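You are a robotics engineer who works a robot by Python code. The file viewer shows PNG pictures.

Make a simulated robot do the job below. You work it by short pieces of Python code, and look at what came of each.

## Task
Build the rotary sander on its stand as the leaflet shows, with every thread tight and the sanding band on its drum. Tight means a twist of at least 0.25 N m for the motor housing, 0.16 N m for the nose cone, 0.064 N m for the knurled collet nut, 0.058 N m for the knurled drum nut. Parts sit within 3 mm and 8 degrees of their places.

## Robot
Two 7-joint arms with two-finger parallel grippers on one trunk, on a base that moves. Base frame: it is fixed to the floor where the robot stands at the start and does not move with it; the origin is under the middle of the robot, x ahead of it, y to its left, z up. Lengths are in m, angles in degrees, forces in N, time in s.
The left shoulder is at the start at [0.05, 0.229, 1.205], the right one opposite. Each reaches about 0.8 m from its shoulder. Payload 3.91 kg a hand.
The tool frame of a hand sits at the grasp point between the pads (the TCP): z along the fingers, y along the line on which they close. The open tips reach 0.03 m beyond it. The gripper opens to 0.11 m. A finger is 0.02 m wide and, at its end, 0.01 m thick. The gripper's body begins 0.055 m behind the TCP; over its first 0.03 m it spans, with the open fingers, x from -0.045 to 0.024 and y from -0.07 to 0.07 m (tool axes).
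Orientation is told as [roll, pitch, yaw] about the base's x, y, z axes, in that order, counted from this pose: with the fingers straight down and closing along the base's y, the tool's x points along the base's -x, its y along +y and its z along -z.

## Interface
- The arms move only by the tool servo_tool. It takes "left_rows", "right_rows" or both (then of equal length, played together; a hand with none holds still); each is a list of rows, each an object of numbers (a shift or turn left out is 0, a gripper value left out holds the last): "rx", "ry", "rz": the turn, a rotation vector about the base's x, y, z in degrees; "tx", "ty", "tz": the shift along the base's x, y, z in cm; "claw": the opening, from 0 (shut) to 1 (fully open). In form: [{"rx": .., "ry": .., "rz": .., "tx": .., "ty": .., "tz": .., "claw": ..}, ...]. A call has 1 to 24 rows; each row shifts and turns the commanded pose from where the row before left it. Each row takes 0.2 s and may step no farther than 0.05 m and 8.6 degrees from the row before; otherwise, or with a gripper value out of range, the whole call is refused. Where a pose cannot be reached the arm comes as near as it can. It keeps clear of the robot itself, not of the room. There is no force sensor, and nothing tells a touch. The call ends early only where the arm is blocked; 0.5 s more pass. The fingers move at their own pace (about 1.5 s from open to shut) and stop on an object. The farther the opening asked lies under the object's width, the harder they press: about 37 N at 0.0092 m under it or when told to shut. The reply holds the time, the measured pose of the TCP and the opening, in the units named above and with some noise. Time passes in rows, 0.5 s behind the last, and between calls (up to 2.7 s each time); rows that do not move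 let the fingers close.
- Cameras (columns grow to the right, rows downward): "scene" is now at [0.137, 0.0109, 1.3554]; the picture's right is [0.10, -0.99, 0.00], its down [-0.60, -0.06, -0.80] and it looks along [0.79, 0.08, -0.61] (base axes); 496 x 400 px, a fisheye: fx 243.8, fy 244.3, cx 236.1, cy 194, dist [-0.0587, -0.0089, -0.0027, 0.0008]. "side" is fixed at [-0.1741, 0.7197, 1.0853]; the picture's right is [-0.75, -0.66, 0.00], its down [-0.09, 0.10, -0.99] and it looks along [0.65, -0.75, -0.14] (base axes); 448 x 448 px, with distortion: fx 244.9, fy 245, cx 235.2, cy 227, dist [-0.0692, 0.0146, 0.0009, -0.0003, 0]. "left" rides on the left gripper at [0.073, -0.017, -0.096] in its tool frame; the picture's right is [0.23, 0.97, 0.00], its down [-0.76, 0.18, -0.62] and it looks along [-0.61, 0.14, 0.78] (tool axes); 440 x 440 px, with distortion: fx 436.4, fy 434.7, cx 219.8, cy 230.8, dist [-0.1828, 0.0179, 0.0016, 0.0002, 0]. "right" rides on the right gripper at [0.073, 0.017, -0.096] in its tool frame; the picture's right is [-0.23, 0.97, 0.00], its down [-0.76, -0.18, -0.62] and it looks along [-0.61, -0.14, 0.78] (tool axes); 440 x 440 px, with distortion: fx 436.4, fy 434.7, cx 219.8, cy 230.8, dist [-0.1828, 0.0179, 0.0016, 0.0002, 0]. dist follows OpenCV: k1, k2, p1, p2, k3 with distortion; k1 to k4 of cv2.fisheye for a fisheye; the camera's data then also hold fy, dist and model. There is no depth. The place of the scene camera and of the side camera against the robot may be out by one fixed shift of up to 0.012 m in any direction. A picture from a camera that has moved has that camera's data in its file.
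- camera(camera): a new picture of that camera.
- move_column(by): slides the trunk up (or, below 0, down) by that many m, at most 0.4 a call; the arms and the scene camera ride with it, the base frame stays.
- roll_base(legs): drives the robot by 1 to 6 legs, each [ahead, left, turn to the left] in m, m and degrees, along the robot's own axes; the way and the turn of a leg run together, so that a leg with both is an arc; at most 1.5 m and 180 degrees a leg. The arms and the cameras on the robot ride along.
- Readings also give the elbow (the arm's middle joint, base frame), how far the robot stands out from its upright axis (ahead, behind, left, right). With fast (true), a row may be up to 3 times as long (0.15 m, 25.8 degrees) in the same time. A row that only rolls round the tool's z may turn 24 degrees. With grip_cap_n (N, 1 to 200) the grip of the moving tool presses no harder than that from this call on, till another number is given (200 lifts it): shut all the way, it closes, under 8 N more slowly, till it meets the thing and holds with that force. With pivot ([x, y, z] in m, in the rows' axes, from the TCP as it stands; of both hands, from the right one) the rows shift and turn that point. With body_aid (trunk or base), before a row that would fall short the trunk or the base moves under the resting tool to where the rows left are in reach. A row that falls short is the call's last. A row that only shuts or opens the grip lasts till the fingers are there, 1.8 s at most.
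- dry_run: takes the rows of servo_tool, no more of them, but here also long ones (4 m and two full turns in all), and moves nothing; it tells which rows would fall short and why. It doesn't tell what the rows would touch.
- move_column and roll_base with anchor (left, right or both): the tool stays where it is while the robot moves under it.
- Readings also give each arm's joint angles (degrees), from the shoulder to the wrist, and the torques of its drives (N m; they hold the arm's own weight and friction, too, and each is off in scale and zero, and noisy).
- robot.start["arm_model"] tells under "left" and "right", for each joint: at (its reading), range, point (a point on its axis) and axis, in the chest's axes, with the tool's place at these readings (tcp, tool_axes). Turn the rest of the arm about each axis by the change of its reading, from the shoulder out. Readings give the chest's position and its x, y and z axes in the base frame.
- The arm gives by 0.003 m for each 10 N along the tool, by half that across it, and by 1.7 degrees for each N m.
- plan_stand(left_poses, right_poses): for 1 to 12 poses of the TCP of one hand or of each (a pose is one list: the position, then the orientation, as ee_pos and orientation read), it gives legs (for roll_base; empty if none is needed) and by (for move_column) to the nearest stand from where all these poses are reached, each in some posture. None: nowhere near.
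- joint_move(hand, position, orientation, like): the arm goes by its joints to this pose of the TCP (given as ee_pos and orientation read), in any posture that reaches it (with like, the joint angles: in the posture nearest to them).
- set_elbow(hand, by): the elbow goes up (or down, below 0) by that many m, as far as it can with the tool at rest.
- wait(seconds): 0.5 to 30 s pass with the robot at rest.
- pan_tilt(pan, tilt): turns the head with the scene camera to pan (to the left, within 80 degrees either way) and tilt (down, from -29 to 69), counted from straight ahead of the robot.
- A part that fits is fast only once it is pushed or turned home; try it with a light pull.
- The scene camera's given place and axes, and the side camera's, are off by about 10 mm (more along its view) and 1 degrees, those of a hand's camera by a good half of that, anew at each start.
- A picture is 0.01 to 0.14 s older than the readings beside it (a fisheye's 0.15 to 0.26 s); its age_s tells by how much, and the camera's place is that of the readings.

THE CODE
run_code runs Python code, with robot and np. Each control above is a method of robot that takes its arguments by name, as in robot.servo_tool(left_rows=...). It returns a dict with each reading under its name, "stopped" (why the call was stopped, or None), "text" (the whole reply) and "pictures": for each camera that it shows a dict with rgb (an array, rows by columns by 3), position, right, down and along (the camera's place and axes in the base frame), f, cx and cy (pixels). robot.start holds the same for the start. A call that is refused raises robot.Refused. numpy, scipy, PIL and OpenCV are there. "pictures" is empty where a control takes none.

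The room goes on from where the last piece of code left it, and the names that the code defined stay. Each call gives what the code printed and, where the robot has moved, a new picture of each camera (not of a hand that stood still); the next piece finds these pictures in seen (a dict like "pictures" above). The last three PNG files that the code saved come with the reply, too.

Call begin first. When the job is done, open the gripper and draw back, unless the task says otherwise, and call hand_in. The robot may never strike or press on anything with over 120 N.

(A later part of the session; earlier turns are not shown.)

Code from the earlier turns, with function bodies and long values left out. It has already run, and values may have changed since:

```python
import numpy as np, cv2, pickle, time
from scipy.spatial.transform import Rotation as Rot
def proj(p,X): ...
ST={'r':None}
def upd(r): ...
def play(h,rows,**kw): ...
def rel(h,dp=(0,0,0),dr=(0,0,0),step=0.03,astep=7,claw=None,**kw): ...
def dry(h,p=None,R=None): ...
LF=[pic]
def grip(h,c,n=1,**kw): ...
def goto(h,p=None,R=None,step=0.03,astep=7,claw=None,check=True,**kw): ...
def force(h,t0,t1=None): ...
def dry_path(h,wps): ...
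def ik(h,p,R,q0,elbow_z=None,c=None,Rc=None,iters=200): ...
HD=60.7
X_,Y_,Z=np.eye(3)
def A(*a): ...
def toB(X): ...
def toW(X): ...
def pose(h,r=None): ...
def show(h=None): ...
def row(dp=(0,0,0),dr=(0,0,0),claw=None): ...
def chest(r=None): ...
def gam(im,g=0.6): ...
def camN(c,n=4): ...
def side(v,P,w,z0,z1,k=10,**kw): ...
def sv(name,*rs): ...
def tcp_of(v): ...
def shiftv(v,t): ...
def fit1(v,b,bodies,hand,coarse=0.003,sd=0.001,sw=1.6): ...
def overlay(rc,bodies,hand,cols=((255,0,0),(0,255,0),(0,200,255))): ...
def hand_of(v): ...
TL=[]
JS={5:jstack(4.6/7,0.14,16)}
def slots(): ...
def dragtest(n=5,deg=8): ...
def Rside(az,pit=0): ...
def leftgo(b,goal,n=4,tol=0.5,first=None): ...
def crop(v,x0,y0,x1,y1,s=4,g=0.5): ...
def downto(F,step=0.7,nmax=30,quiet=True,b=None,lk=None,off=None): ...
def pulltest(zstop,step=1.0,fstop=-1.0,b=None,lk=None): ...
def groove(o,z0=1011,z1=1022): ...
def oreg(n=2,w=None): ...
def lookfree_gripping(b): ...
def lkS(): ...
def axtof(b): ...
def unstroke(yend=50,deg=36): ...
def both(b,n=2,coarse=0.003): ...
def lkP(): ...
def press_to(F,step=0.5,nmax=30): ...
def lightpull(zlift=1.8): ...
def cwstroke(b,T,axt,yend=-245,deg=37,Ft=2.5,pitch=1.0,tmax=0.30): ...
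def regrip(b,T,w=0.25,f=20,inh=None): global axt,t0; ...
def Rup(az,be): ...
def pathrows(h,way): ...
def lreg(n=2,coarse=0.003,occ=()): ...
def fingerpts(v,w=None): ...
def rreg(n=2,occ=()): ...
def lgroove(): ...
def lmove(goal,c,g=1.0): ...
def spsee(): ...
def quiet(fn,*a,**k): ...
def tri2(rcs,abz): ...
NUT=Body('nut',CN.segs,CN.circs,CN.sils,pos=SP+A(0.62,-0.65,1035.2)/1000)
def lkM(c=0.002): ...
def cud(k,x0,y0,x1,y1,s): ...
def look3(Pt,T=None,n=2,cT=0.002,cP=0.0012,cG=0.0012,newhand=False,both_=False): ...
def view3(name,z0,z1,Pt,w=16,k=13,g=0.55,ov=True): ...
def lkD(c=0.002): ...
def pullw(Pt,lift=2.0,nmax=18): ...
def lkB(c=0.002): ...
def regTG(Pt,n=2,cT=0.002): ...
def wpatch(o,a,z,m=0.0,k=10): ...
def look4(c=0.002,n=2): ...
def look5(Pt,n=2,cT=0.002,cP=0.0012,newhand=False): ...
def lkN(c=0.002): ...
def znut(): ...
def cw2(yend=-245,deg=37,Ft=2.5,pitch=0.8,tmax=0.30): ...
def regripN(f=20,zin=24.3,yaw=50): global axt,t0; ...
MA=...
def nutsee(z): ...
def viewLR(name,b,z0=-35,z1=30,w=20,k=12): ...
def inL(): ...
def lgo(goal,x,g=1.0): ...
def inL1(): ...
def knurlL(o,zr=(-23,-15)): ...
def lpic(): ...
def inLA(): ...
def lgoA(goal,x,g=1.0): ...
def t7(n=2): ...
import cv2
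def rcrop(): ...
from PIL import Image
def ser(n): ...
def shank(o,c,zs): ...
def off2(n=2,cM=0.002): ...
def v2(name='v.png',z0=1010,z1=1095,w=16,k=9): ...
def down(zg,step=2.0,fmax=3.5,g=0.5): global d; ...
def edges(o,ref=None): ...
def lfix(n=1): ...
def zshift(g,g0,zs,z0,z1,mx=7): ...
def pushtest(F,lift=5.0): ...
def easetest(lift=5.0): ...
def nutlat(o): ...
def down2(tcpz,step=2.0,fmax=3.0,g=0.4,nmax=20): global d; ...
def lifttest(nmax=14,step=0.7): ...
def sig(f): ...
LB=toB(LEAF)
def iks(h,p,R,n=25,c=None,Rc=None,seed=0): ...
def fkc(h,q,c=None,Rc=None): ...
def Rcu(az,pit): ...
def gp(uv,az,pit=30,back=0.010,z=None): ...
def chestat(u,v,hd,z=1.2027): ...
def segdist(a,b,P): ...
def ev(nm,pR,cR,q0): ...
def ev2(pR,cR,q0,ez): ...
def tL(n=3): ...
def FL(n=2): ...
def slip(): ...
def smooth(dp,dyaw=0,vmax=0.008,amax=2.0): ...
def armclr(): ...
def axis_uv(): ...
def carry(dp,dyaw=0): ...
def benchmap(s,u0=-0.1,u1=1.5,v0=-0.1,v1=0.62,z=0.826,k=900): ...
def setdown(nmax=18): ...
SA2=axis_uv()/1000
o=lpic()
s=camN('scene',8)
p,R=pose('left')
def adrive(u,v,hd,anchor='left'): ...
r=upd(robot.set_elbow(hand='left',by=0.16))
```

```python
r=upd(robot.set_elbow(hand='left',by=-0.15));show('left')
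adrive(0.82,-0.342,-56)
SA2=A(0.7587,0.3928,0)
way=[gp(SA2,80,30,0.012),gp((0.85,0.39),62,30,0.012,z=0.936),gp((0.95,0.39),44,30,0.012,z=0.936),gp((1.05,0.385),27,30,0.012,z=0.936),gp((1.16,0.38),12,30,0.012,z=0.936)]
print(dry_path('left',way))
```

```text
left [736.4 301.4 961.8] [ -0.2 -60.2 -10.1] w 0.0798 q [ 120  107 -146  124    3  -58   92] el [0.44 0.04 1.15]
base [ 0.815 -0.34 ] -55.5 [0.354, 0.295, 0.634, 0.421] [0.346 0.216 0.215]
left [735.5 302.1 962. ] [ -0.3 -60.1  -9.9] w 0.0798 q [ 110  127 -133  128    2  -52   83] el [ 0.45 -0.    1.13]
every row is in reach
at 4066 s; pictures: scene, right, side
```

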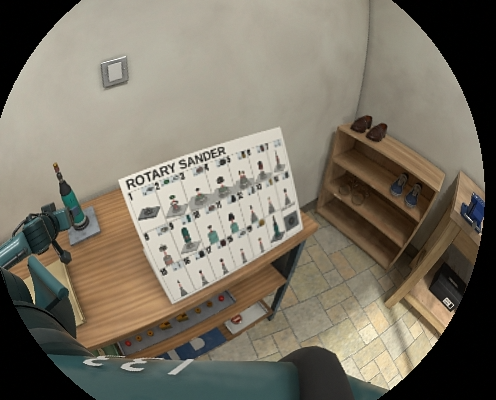

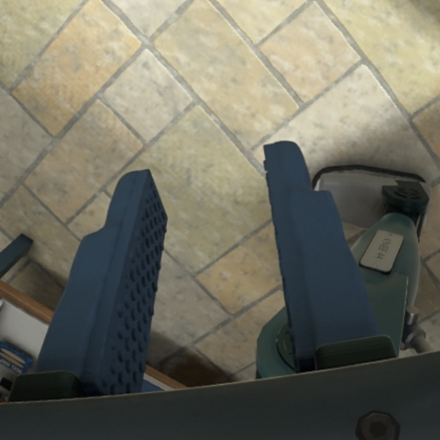

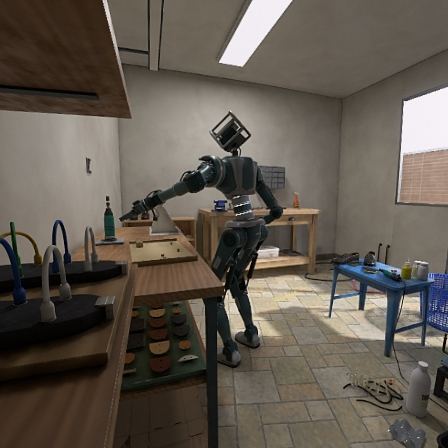

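```python
p,R=pose('left');print(dry('left',p+A(-0.01,-0.03,0.06),R))
goto('left',p+A(-0.01,-0.03,0.06),R,step=0.015);show('left')
adrive(0.43,-0.342,-56,anchor=None)
c,Rc=chest()
pR=(A(0.47,0.27,1.06),Rside(45,30))
for ez in(1.05,1.10):
    q,e,el=ik('left',pR[0],pR[1],[20,45,-20,90,40,-40,0],ez);print(q,e,el)
```

```text
every row is in reach
left [ 726.2  272.6 1022.3] [ -0.3 -60.1  -9.9] w 0.0798 q [ 102  132 -117  139   13  -56   76] el [ 0.43 -0.04  1.15]
base [ 0.434 -0.353] -55.7 [0.33, 0.295, 0.614, 0.421] [0.651 0.612 0.595]
left [ 340.2  262.1 1023.2] [ -0.2 -60.  -10.2] w 0.0798 q [ 102  132 -117  139   13  -56   76] el [ 0.05 -0.04  1.15]
[-38.7  50.   50.7 130.   49.7 -54.6  20.1] 0.0001358833523154614 [0.1128 0.0075 1.0499]
[-52.9  56.3  56.7 130.   48.5 -46.4  29.3] 0.000137566060210784 [0.0916 0.0169 1.0998]
at 4070 s; pictures: scene, right, left, side
```

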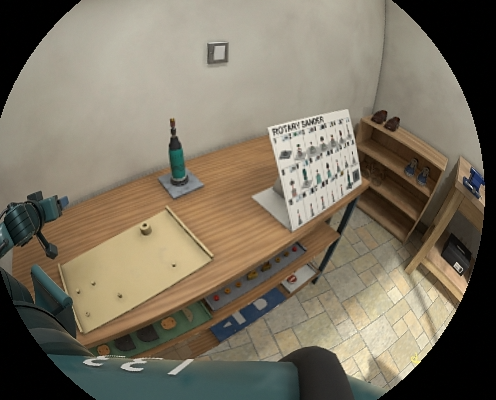

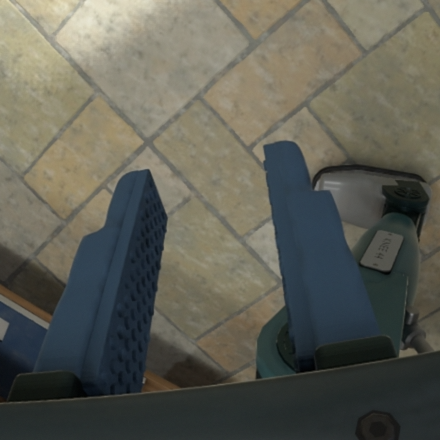

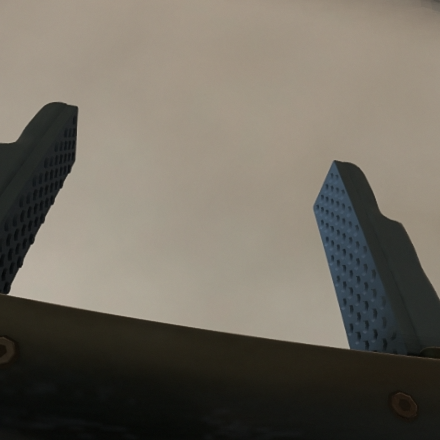

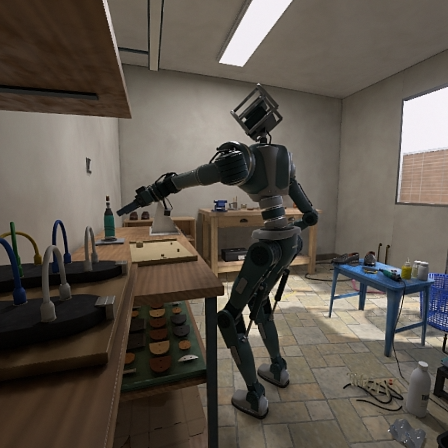

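```python
goto('left',A(0.45,0.27,1.07),Rside(70,30),step=0.02);show('left')
goto('left',A(0.57,0.26,1.07),Rside(55,30),step=0.02);show('left')
```

```text
left [ 451.   272.8 1070.7] [ -0.  -60.1 -19.9] w 0.0798 q [ 105  112 -110  137   25  -66   76] el [0.1  0.06 1.17]
left [ 565.5  259.  1066.9] [  0.3 -60.  -35.2] w 0.0798 q [ 102   92 -112  130   24  -60   81] el [0.17 0.13 1.2 ]
at 4073 s; pictures: scene, left, side
```

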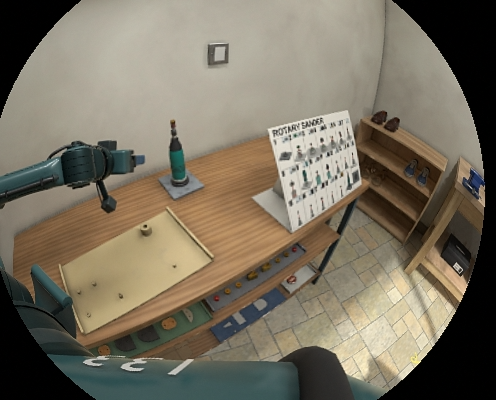

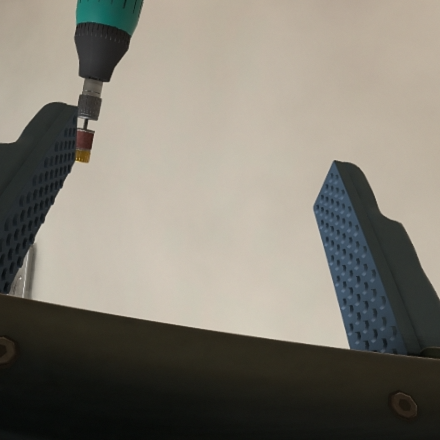

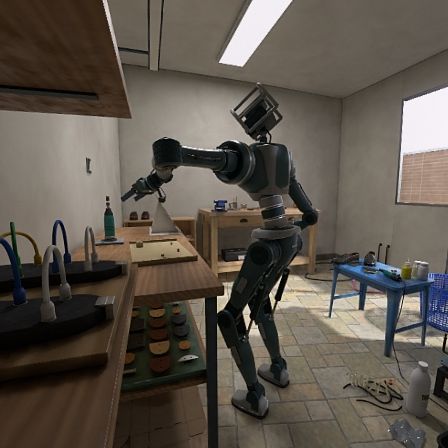

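```python
way=[gp(SA2,80,30,0.14),gp(SA2,80,30,0.012),gp((0.78,0.39),60,30,0.012,z=0.936),gp((0.78,0.385),35,30,0.012,z=0.936),gp((0.78,0.38),12,30,0.012,z=0.936)]
print(dry_path('left',way))
goto('left',*way[0],step=0.02);show('left')
goto('left',*gp(SA2,80,30,0.075),step=0.012);play('left',[row()]*3);show('left')
o=lpic();sv('v.png',side(o,SA2,45,870,1040,5))
```

```text
every row is in reach
left [740.3 269.8 995.5] [ -0.5 -59.9  -9.5] w 0.0798 q [  91   41 -113   91   30  -83  112] el [0.44 0.16 1.2 ]
left [748.5 329.3 962.3] [  0.4 -60.2 -10.4] w 0.0798 q [  86   39 -112   76   28  -71  108] el [0.45 0.16 1.18]
at 4078 s; pictures: scene, left, side, v.png
```

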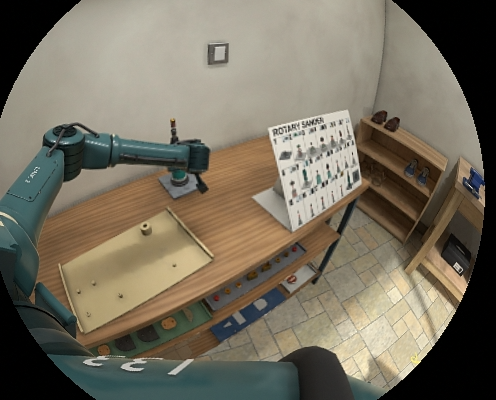

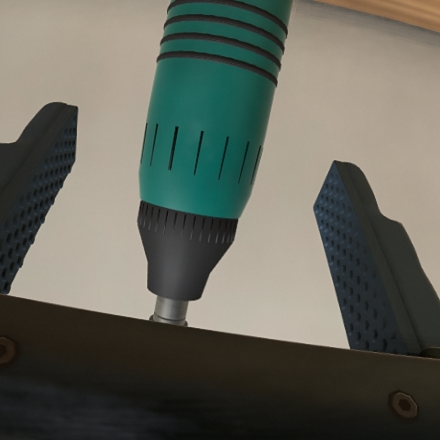

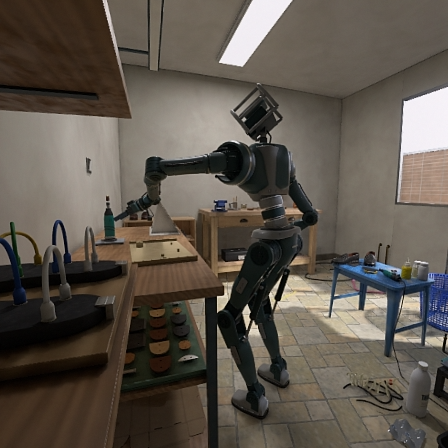

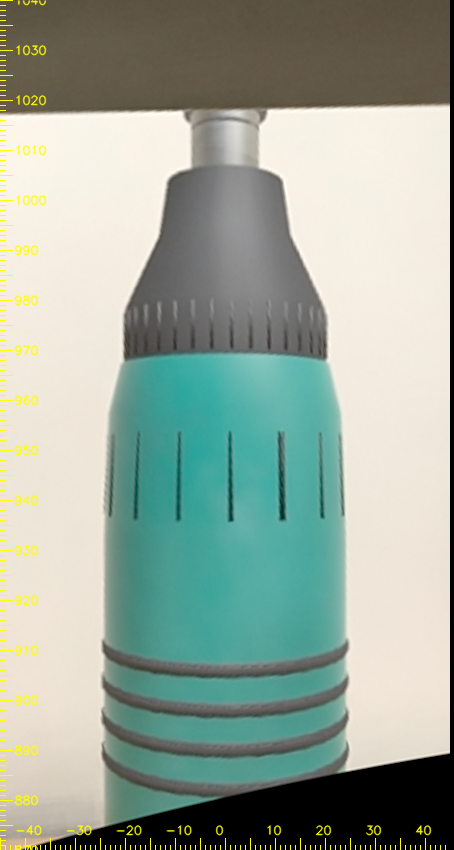

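```python
r=upd(robot.set_elbow(hand='left',by=-0.07));show('left')
goto('left',*gp(SA2,80,30,0.012),step=0.01);play('left',[row()]*3);show('left')
tl0=tL(4)
grip('left',0.5,2);grip('left',0.0,6,grip_cap_n=8);print(ST['r']['left_gripper_width'],FL())
grip('left',0.0,4,grip_cap_n=200);print(ST['r']['left_gripper_width'],FL())
G0=camN('left',2);z00=pose('left')[0][2]
for i in range(14):
    rel('left',Z*0.003);play('left',[row()]*2);dz=(pose('left')[0][2]-z00)*1000;print(i,FL(1),round(dz,1),slip())
    if dz>11: break
show('left')
```

```text
left [748.8 329.2 961.6] [  0.4 -60.2 -10.5] w 0.0798 q [ 68  41 -82  75  14 -76  95] el [0.42 0.15 1.12]
left [755.8 384.1 929.4] [ -0.4 -60.   -9.7] w 0.0798 q [ 67  35 -82  56  14 -63  92] el [0.45 0.14 1.11]
0.047 [-0.4 -0.1 -0.4]
0.0462 [-0.1  0.1 -0.2]
0 [1.4 3.2 6. ] 0.0 (0, 0, 1.0)
1 [ 1.6  3.7 12.2] 0.1 (0, 0, 0.99)
2 [ 2.2  3.2 20.2] -0.8 (0, -1, 0.98)
3 [ 2.6  1.7 27.9] 3.4 (0, -1, 0.98)
4 [ 2.6  1.5 28.3] 16.5 (0, -1, 0.98)
left [757.  384.7 945.9] [  0.2 -59.3 -10.1] w 0.0462 q [ 68  37 -81  59  15 -65  90] el [0.45 0.15 1.11]
at 4096 s; pictures: scene, left, side
```

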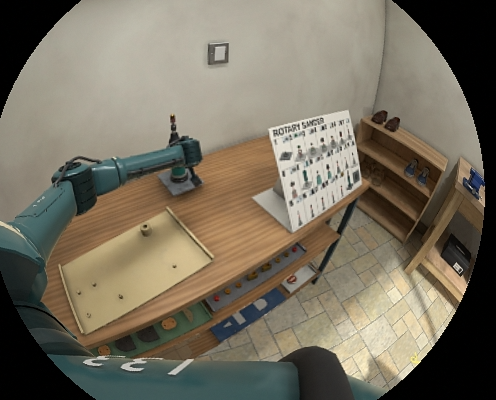

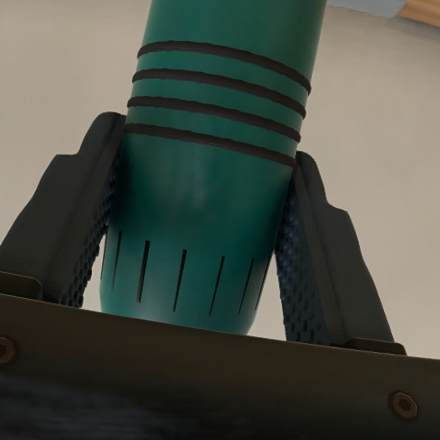

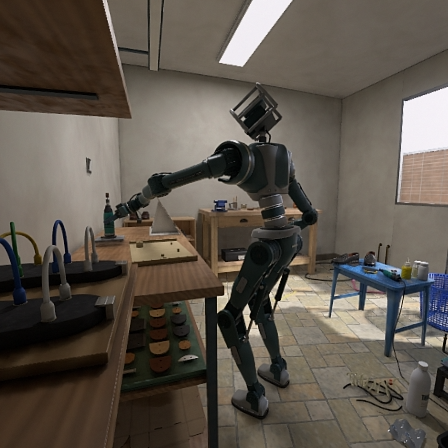

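```python
for i in range(4):
    carry(A(0.002,-0.002,0),-17)
```

```text
axis [763.6 390.8 937. ] slip (0, -1, 0.97) F [ 1.1  1.9 28.3] leaf [0.517 0.26  0.26 ]
left [759.1 381.6 943.6] [ -0.  -59.6 -27.3] w 0.0462 q [ 67  45 -82  68  16 -49  83] el [0.4  0.16 1.12]
axis [768.6 386.9 939.6] slip (0, -1, 0.96) F [ 2.2  2.7 26.5] leaf [0.545 0.302 0.295]
left [761.5 379.4 945.6] [  0.  -59.3 -44. ] w 0.0462 q [ 68  51 -85  69  24 -31  70] el [0.37 0.16 1.13]
axis [773.1 383.6 938.3] slip (0, -1, 0.95) F [ 6.7  7.  23.1] leaf [0.547 0.342 0.315]
left [764.3 378.7 944.7] [ -0.  -59.5 -61.1] w 0.0462 q [  80   52 -108   64   52   -7   46] el [0.38 0.17 1.17]
axis [776.5 379.4 938.4] slip (0, -1, 0.94) F [11.2 15.2 21.6] leaf [0.51  0.377 0.318]
left [766.4 376.9 945.4] [ -0.1 -59.7 -78. ] w 0.0462 q [  93   43 -142   51   41   24   72] el [0.42 0.17 1.2 ]
at 4113 s; pictures: scene, left, side
```

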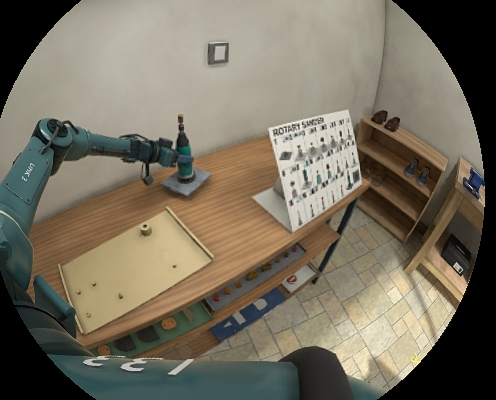

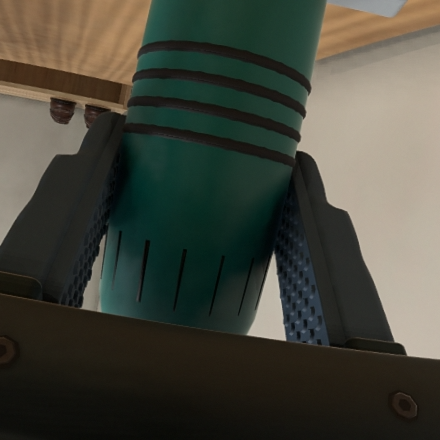

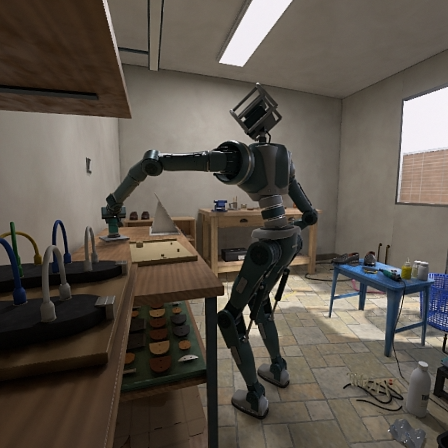

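```python
def clr_shift(du,dv=0):
    p,R,pts=fkc('left',ST['r']['left_joint angles']);sh=A(du,dv,0);camp=p+R@A(0.073,-0.017,-0.096)
    return np.round([segdist(pts[1]+sh,pts[3]+sh,LB),segdist(pts[3]+sh,pts[5]+sh,LB),segdist(pts[5]+sh,p+sh,LB),np.linalg.norm(LB-camp-sh,axis=1).min()],3)
for du in(0.2,0.3,0.35,0.38,0.395): print(du,clr_shift(du))
p,R,pts=fkc('left',ST['r']['left_joint angles']);print(np.round(pts,3),np.round(p+R@A(0.073,-0.017,-0.096),3))
s=camN('scene',3);im=cv2.resize(gam(np.asarray(s['rgb']),0.8),None,fx=2.5,fy=2.5,interpolation=cv2.INTER_CUBIC)
for X_3 in [LB[0],LB[13],LB[-14],LB[-1],A(1.1717,0.377,0.824),A(1.39,0.0,0.824),A(1.39,0.51,0.824),A(0.7765,0.3794,1.084)]:
    x,y=proj(s,X_3)*2.5+0.75;cv2.circle(im,(int(x),int(y)),4,(255,0,0),-1)
Image.fromarray(im[150:800,100:1100]).save('v.png')
```

```text
0.2 [0.317 0.224 0.235 0.259]
0.3 [0.225 0.155 0.208 0.249]
0.35 [0.182 0.125 0.207 0.249]
0.38 [0.158 0.11  0.207 0.249]
0.395 [0.147 0.104 0.207 0.249]
[[ 0.379 -0.184  1.206]
 [ 0.343 -0.131  1.206]
 [ 0.362 -0.04   1.209]
 [ 0.421  0.169  1.201]
 [ 0.477  0.237  1.157]
 [ 0.605  0.345  1.041]
 [ 0.651  0.355  1.013]] [0.652 0.337 0.93 ]
at 4113 s; pictures: v.png
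```

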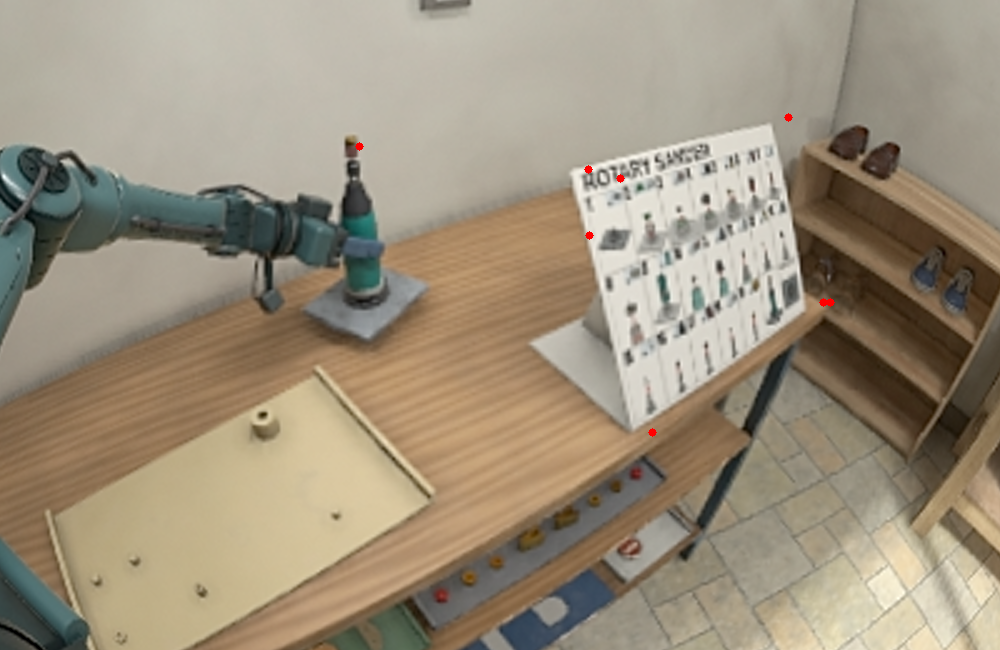

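```python
def leg(ub,vb=-0.353):
    adrive(ub,vb,-55.7,anchor=None);play('left',[row()]*3);p,R=pose('left')
    dr=np.degrees(Rot.from_matrix(Rside(12,30.5)@R.T).as_rotvec());dz=0.946-p[2]
    if dz>0.003 or np.linalg.norm(dr)>0.8:
        play('left',[row((0,0,max(dz,0)/4),dr/4)]*4);play('left',[row()]*2)
    print('   axis',axis_uv(),'slip',slip(),'leaf',armclr(),'z before',round(p[2]*1000,1));show('left')
leg(0.58);leg(0.70)
```

```text
base [ 0.577 -0.349] -55.5 [0.73, 0.295, 0.521, 0.42] [0.365 0.264 0.257]
left [915.2 380.1 945. ] [ -0.1 -59.6 -78.2] w 0.0462 q [  93   43 -142   51   41   24   72] el [0.57 0.17 1.21]
   axis [922.2 379.9 939.9] slip (0, -1, 0.95) leaf [0.376 0.263 0.254] z before 941.1
left [912.1 377.7 946. ] [  0.3 -59.5 -78. ] w 0.0462 q [  93   45 -138   53   36   22   74] el [0.56 0.17 1.2 ]
base [ 0.704 -0.354] -55.4 [0.727, 0.295, 0.52, 0.42] [0.257 0.174 0.206]
left [1034.6  375.5  945.7] [  0.3 -59.5 -77.9] w 0.0462 q [  93   45 -138   53   36   22   74] el [0.68 0.17 1.2 ]
   axis [1042.4  376.7  937.5] slip (0, -1, 0.95) leaf [0.259 0.175 0.207] z before 943.6
left [1032.3  374.5  943.6] [  0.4 -59.4 -77.9] w 0.0462 q [  92   46 -138   54   36   22   73] el [0.68 0.17 1.2 ]
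at 4132 s; pictures: scene, right, left, side
```

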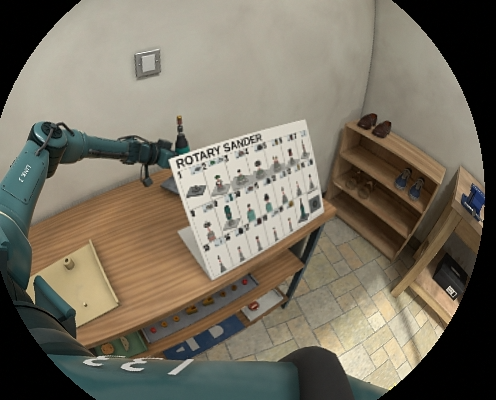

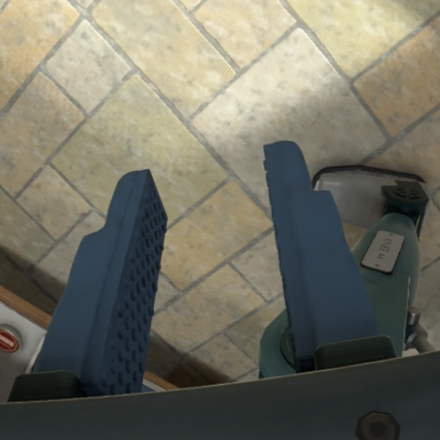

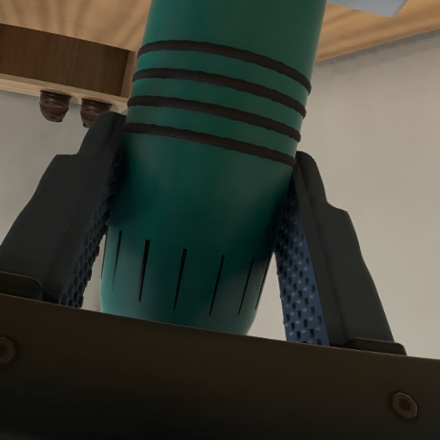

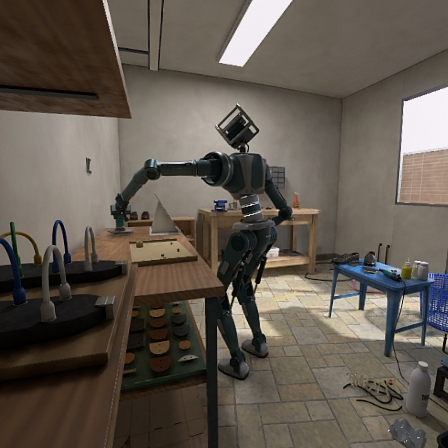

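```python
leg(0.824)
d_=camN('side',3);Image.fromarray(crop(d_,90,130,250,260,6,0.7)).save('v.png')
```

```text
base [ 0.826 -0.353] -55.2 [0.725, 0.295, 0.521, 0.42] [0.157 0.109 0.205]
left [1151.5  378.2  943.5] [  0.  -59.3 -77.5] w 0.0462 q [  92   45 -138   53   36   22   74] el [0.8  0.17 1.2 ]
   axis [1161.1  378.6  939.2] slip (0, -1, 0.94) leaf [0.158 0.109 0.204] z before 940.6
left [1151.   376.5  945.3] [ -0.4 -59.3 -77.7] w 0.0462 q [  92   46 -135   53   30   22   77] el [0.79 0.17 1.2 ]
at 4139 s; pictures: scene, right, left, side, v.png
```

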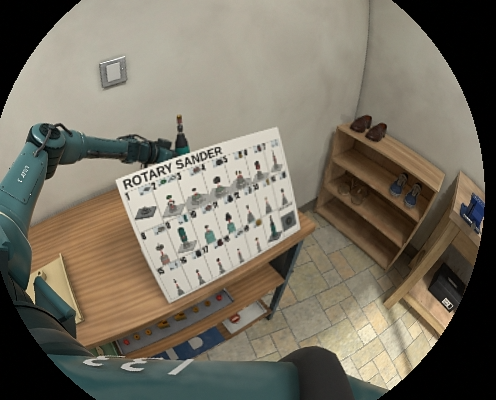

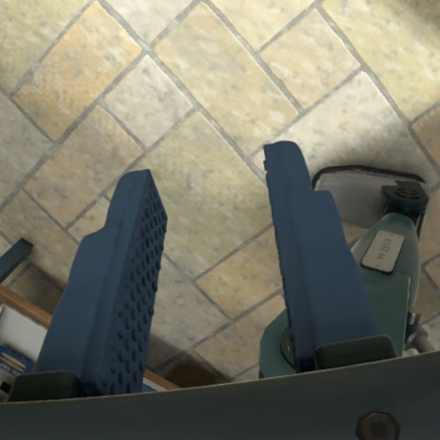

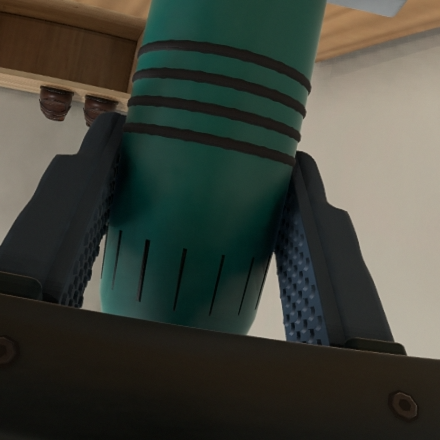

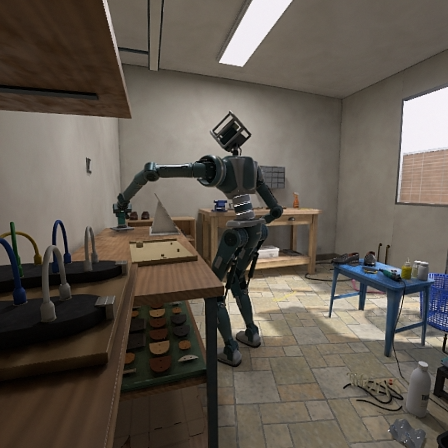

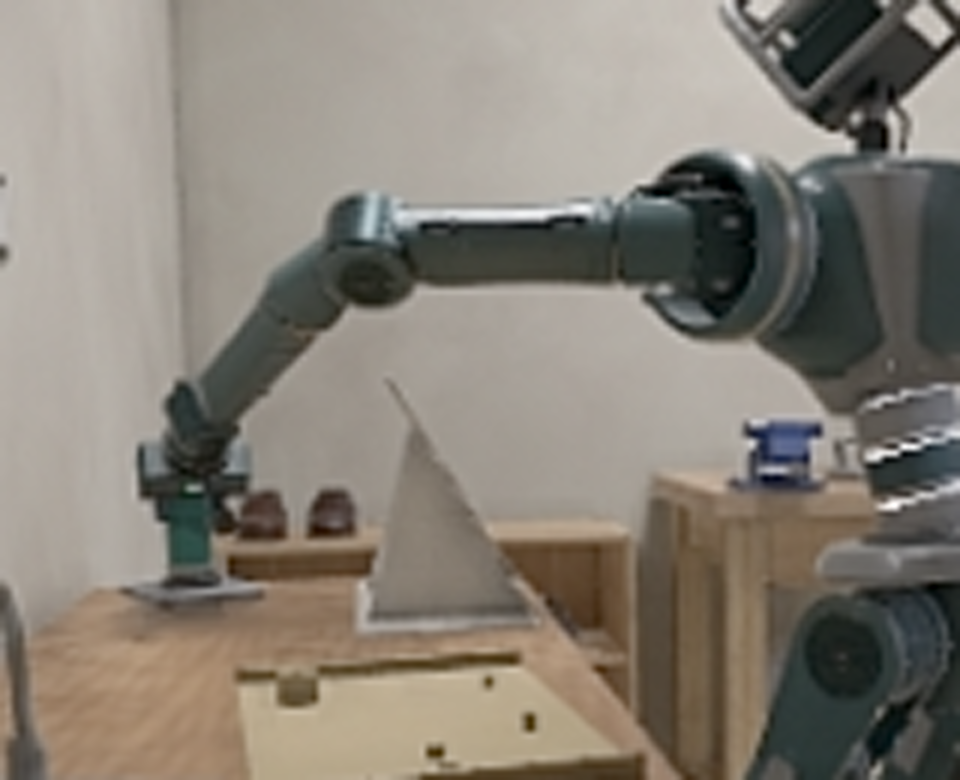

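```python
carry(A(0.008,-0.001,-0.004),-1.5)
def setdown2(nmax=18,Fg=20):
    T0=tL(2);out=[]
    for i in range(nmax):
        rel('left',-Z*0.002);play('left',[row()]);f=force('left',T0,tL(1))[2];out.append((round(float(-f),1),round(float(pose('left')[0][2]*1000),1)))
        if -f>Fg: break
    print(out,slip());return -f
f=setdown2();show('left');print(axis_uv())
```

```text
axis [1166.3  375.3  931.6] slip (0, -1, 0.94) F [10.5 13.9 21.6] leaf [0.15  0.107 0.209]
left [1157.7  374.5  940.8] [ -0.4 -59.2 -79.2] w 0.0462 q [  87   47 -125   50   16   23   86] el [0.79 0.17 1.18]
[(-0.2, 938.6), (-1.2, 936.3), (-0.8, 936.1), (-0.7, 934.2), (-1.1, 930.1), (1.0, 929.6), (6.0, 929.6), (8.1, 929.6), (10.9, 929.5), (15.7, 929.5), (19.1, 929.5), (21.8, 929.8)] (0, -1, 0.96)
left [1158.5  374.2  929.8] [ -0.3 -60.1 -79.3] w 0.0461 q [  83   46 -122   47   17   24   83] el [0.8  0.17 1.17]
[1168.7  376.1  923.8]
at 4154 s; pictures: scene, left, side
```

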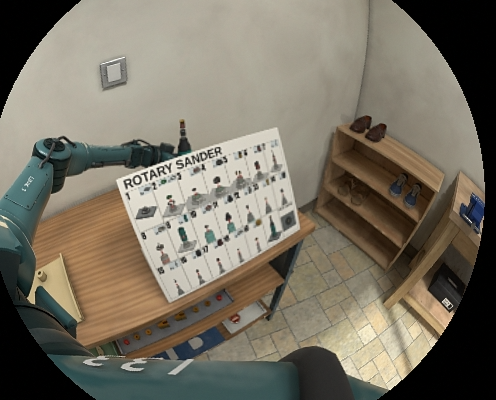

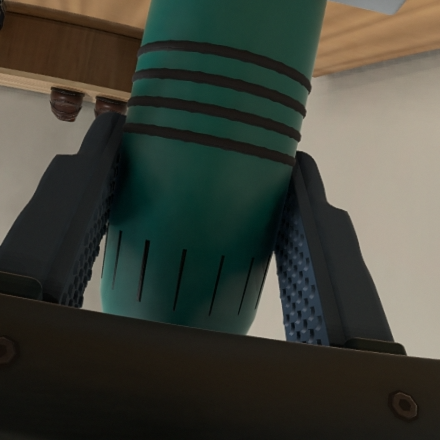

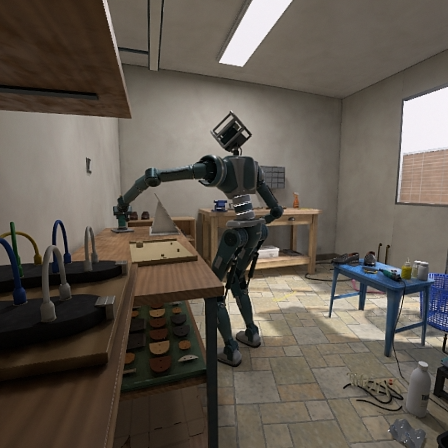

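```python
SF=axis_uv()/1000;SF[2]=0
grip('left',0.75,3);show('left');print(armclr())
p,R=pose('left');goto('left',p-R[:,2]*0.05,R,step=0.01);show('left');print(armclr())
goto('left',*gp(SF,10.7,30,0.13),step=0.012);play('left',[row()]*2);show('left');print(armclr())
o=lpic();sv('v.png',side(o,SF,40,880,1085,5))
```

```text
left [1157.3  374.1  917.2] [  0.5 -59.8 -79.9] w 0.0825 q [  80   44 -121   45   17   24   82] el [0.8  0.17 1.16]
[0.131 0.093 0.216]
left [1116.3  367.   942.5] [  0.6 -59.8 -79.9] w 0.0825 q [  88   55 -123   61   14   20   81] el [0.75 0.18 1.19]
[0.194 0.129 0.199]
left [1055.8  355.6  986.5] [ -0.2 -60.  -79.2] w 0.0825 q [ 103   68 -133   77    4   18   89] el [0.68 0.17 1.22]
[0.262 0.162 0.182]
at 4160 s; pictures: scene, left, side, v.png
```

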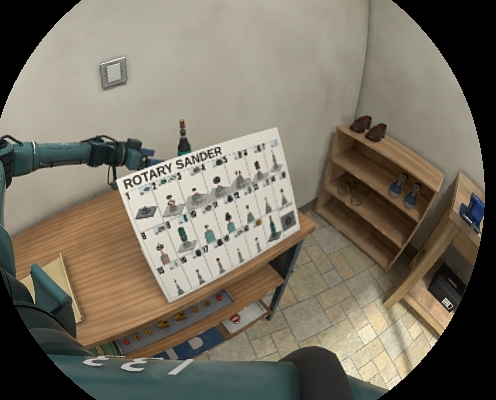

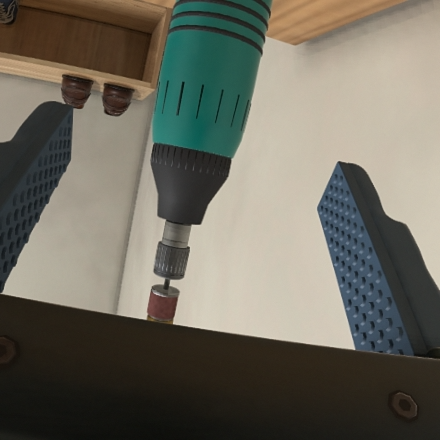

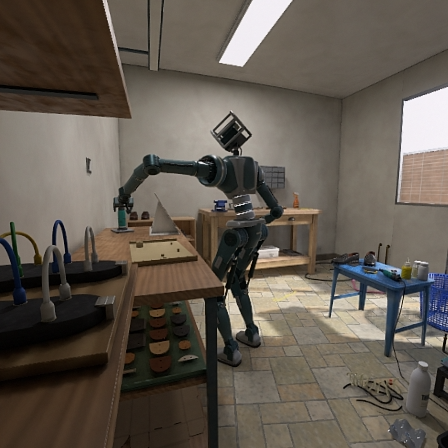

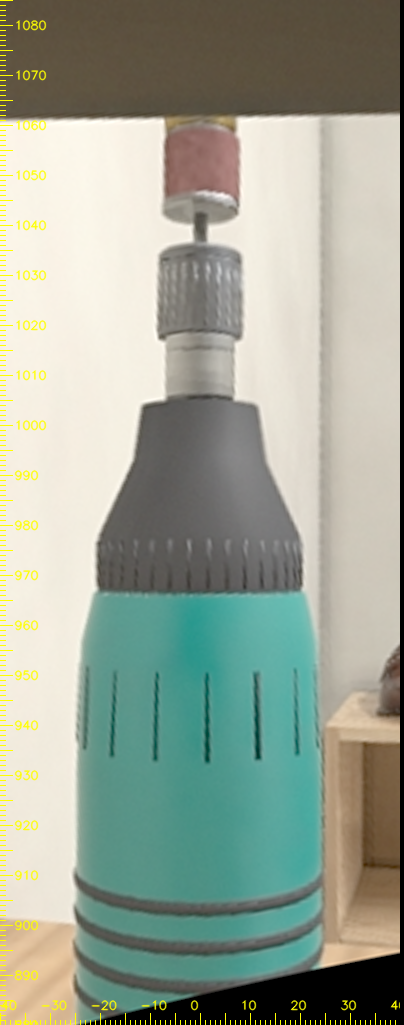

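```python
rel('left',Z*0.045,step=0.012);play('left',[row()]*2);print(armclr())
o=camN('left',5);o=shiftv(o,(o['tcp'][0]-tcp_of(o)[0])/2)
NUT.pos=A(SF[0],SF[1],1.0352);MA.pos=A(SF[0],SF[1],1.0451)
t,rms,q,H=fit1(o,NUT,[NUT,MA],hand_of(o),coarse=0.004,sd=0.0004);o=shiftv(o,-t);print('nut',np.round(t*1000,2),q)
t,rms,q,H=fit1(o,MA,[MA,NUT],hand_of(o),coarse=0.002,sd=0.0004);print('mandrel vs nut',np.round(t*1000,2),q)
sv('v.png',overlay(side(o,NUT.pos,25,960,1080,7),[NUT,MA],hand_of(o)))
adrive(0.70,-0.353,-55.5,anchor=None)
p,R=pose('left');print(dry('left',A(0.97,0.345,1.0),Rside(10.7,62)))
```

```text
[0.277 0.171 0.183]
nut [-0.1   0.95 -0.29] 0.6471043385419684
mandrel vs nut [ 0.04 -0.22 -0.2 ] 0.47434312203781936
base [ 0.7   -0.352] -55.5 [0.643, 0.295, 0.578, 0.421] [0.386 0.233 0.204]
left [ 934.8  353.4 1032.6] [ -0.3 -60.  -79.5] w 0.0825 q [ 115   69 -139   80  -10   19  105] el [0.54 0.17 1.24]
every row is in reach
at 4163 s; pictures: scene, right, left, side, v.png
```

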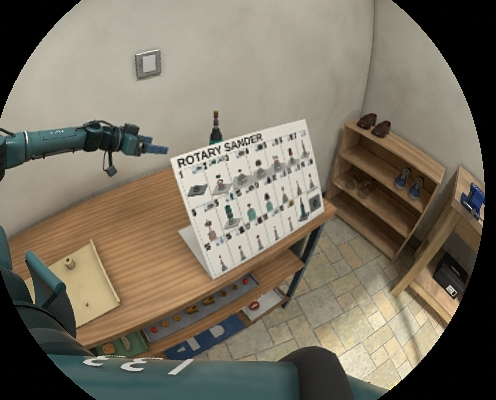

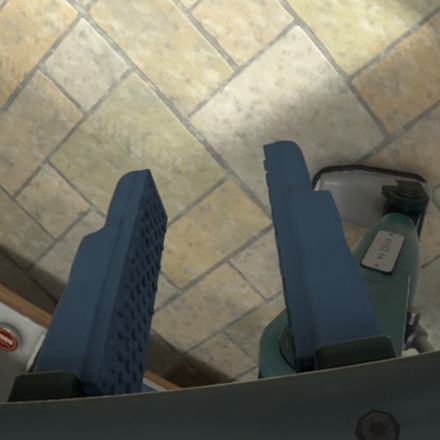

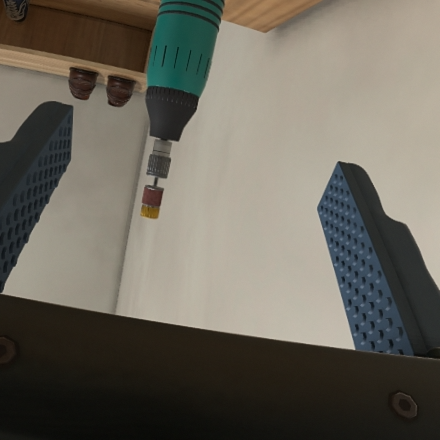

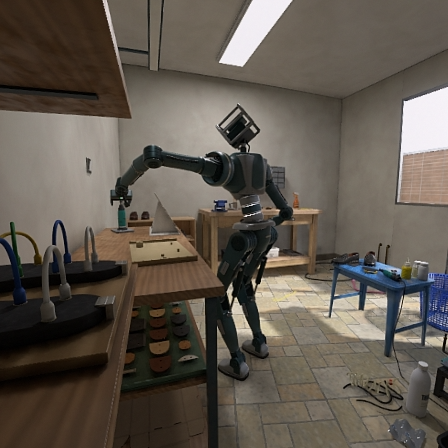

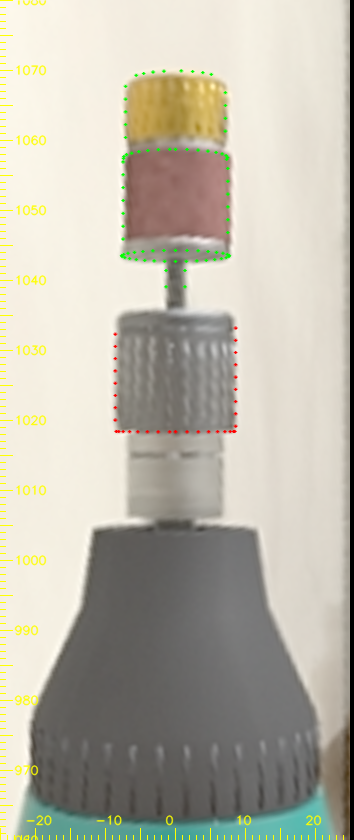

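```python
goto('left',A(0.93,0.35,0.99),Rside(10.7,58),step=0.012,astep=4);play('left',[row()]*2);show('left');print(armclr())
o=camN('left',5);o=shiftv(o,(o['tcp'][0]-tcp_of(o)[0])/2)
def platepts(c,ang):
    a=np.radians(ang);ex=A(np.cos(a),np.sin(a),0);ey=A(-np.sin(a),np.cos(a),0);C_=[c+ex*sx*0.069+ey*sy*0.0589 for sx,sy in((1,1),(1,-1),(-1,-1),(-1,1),(1,1))]
    return np.vstack([np.linspace(C_[i],C_[i+1],12) for i in range(4)])
im=cv2.resize(gam(np.asarray(o['rgb']),0.7),None,fx=2,fy=2,interpolation=cv2.INTER_CUBIC)
for x,y in proj(o,platepts(A(1.1717,0.377,0.833),20))*2+0.5: cv2.circle(im,(int(x),int(y)),2,(255,0,0),-1)
Image.fromarray(im[::-1,::-1].copy()).save('v.png')
sv('a.png',side(o,SF,45,820,900,8))
```

```text
left [929.2 349.7 990.7] [  0.3 -31.9 -79.4] w 0.0825 q [ 117   55 -148   72  -42   35  145] el [0.61 0.17 1.27]
[0.353 0.211 0.199]
at 4166 s; pictures: scene, left, side, v.png, a.png
```

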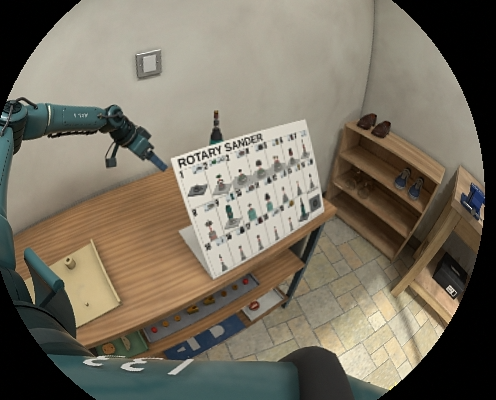

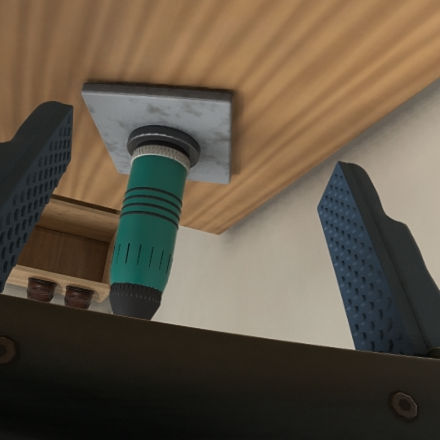

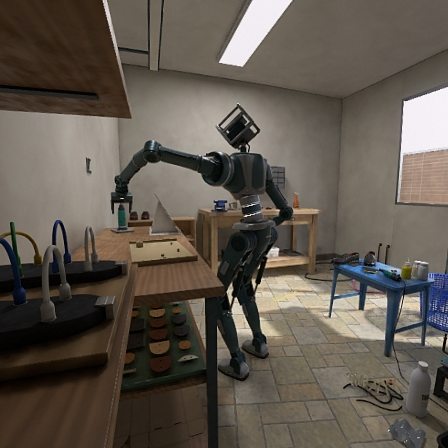

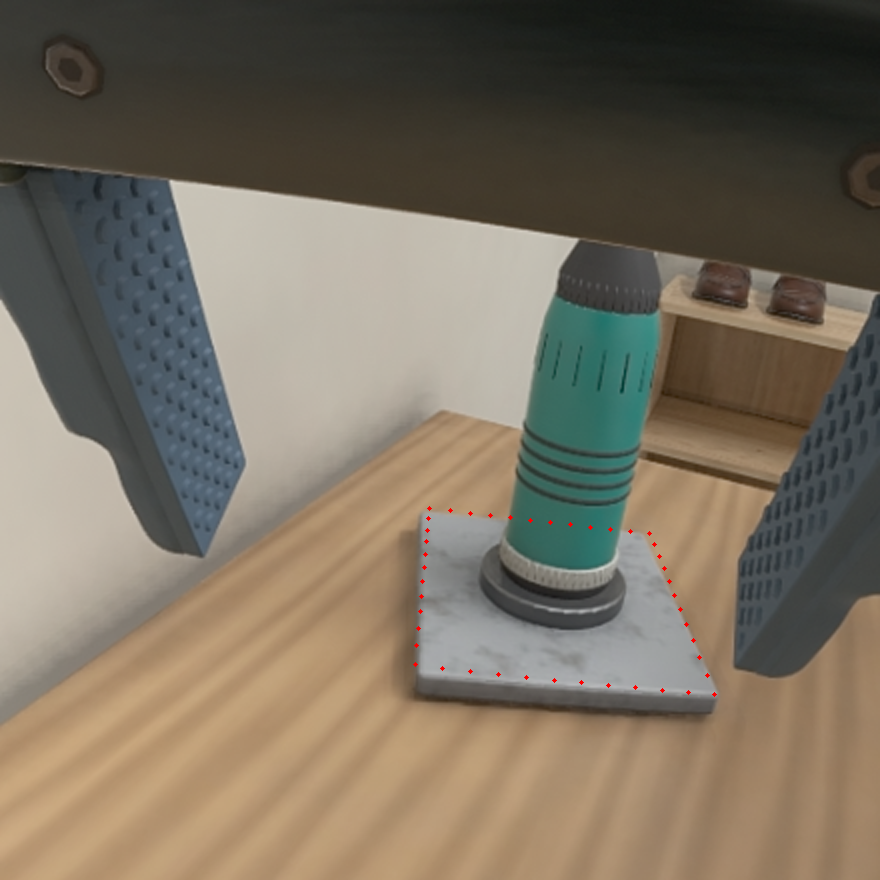

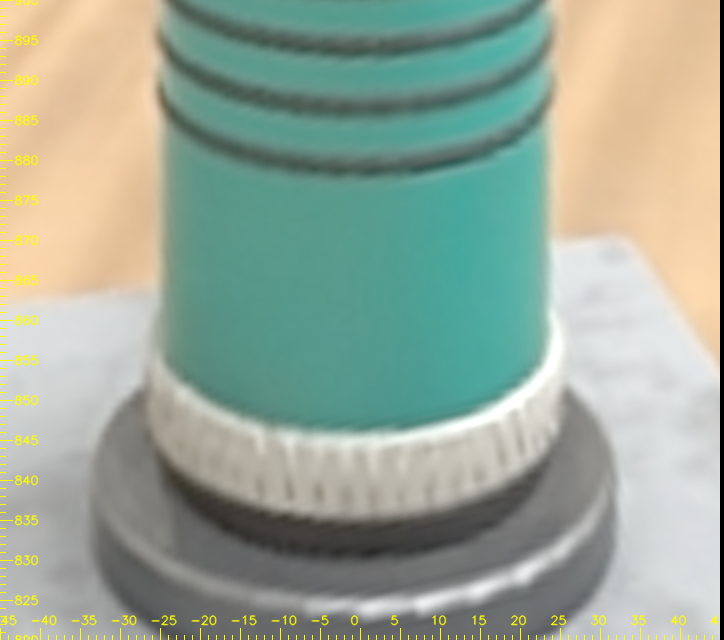

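```python
goto('left',A(0.90,0.31,1.04),Rside(10.7,40),step=0.012,astep=4)
adrive(0.52,-0.39,-55.5,anchor=None)
grip('left',1.0,2);grip('right',1.0,2);show()
upd(robot.pan_tilt(pan=20,tilt=33));upd(robot.wait(seconds=3))
o=camN('left',3);s=camN('scene',3)
Image.fromarray(np.hstack([cv2.resize(gam(np.asarray(o['rgb']),0.7)[::-1,::-1].copy(),(800,800),interpolation=cv2.INTER_CUBIC),cv2.resize(gam(np.asarray(s['rgb']),0.8),(992,800),interpolation=cv2.INTER_CUBIC)])).save('v.png')
```

```text
base [ 0.518 -0.394] -55.9 [0.59, 0.295, 0.587, 0.421] [0.582 0.358 0.239]
left [ 724.1  272.2 1039.9] [  0.2 -49.9 -79.7] w 0.0825 q [ 124   78 -139   94  -63   27  153] el [0.32 0.12 1.24]
left [ 724.   272.1 1039.7] [  0.2 -50.  -79.8] w 0.1101 q [ 124   78 -139   94  -63   27  153] el [0.32 0.12 1.24]
right [ 861.2 -576.   616.7] [-4.1 13.2 43.6] w 0.1094 q [-34  18  -3  98   0 -59 -87] el [ 0.62 -0.71  0.96]
at 4176 s; pictures: scene, right, left, side, v.png
```

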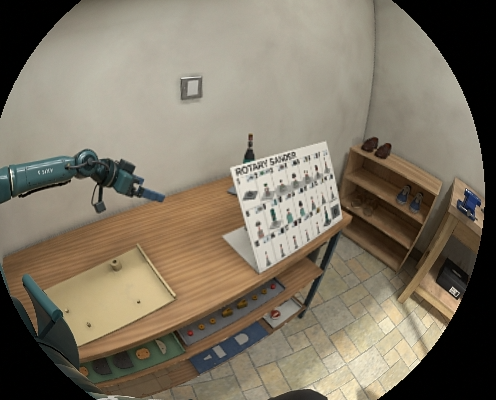

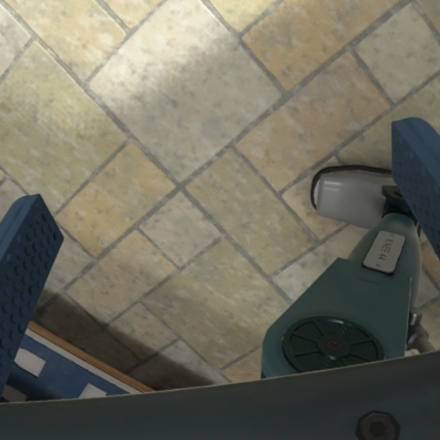

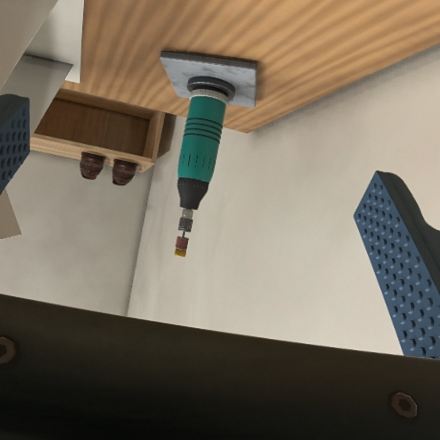

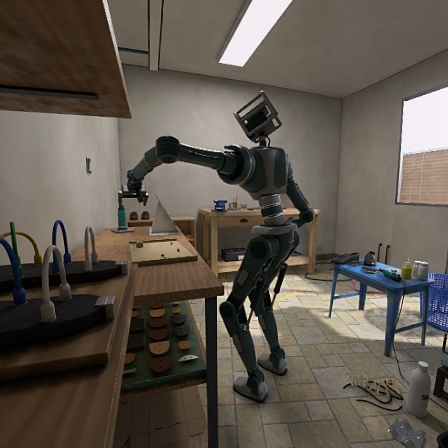

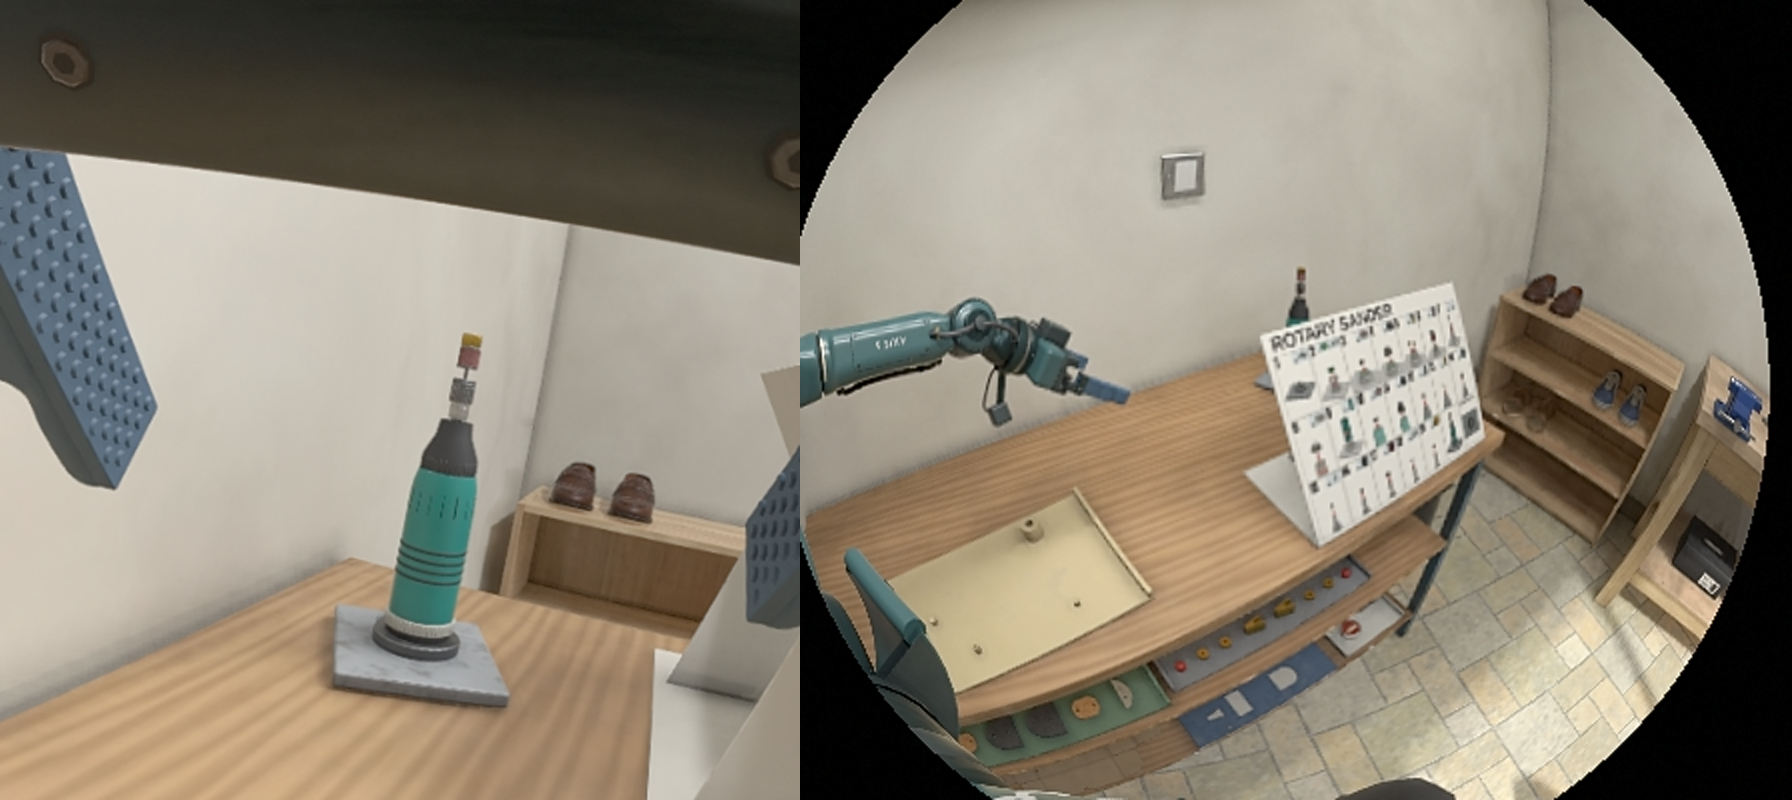

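Request:
hand_in()

```text
Handed in.
```

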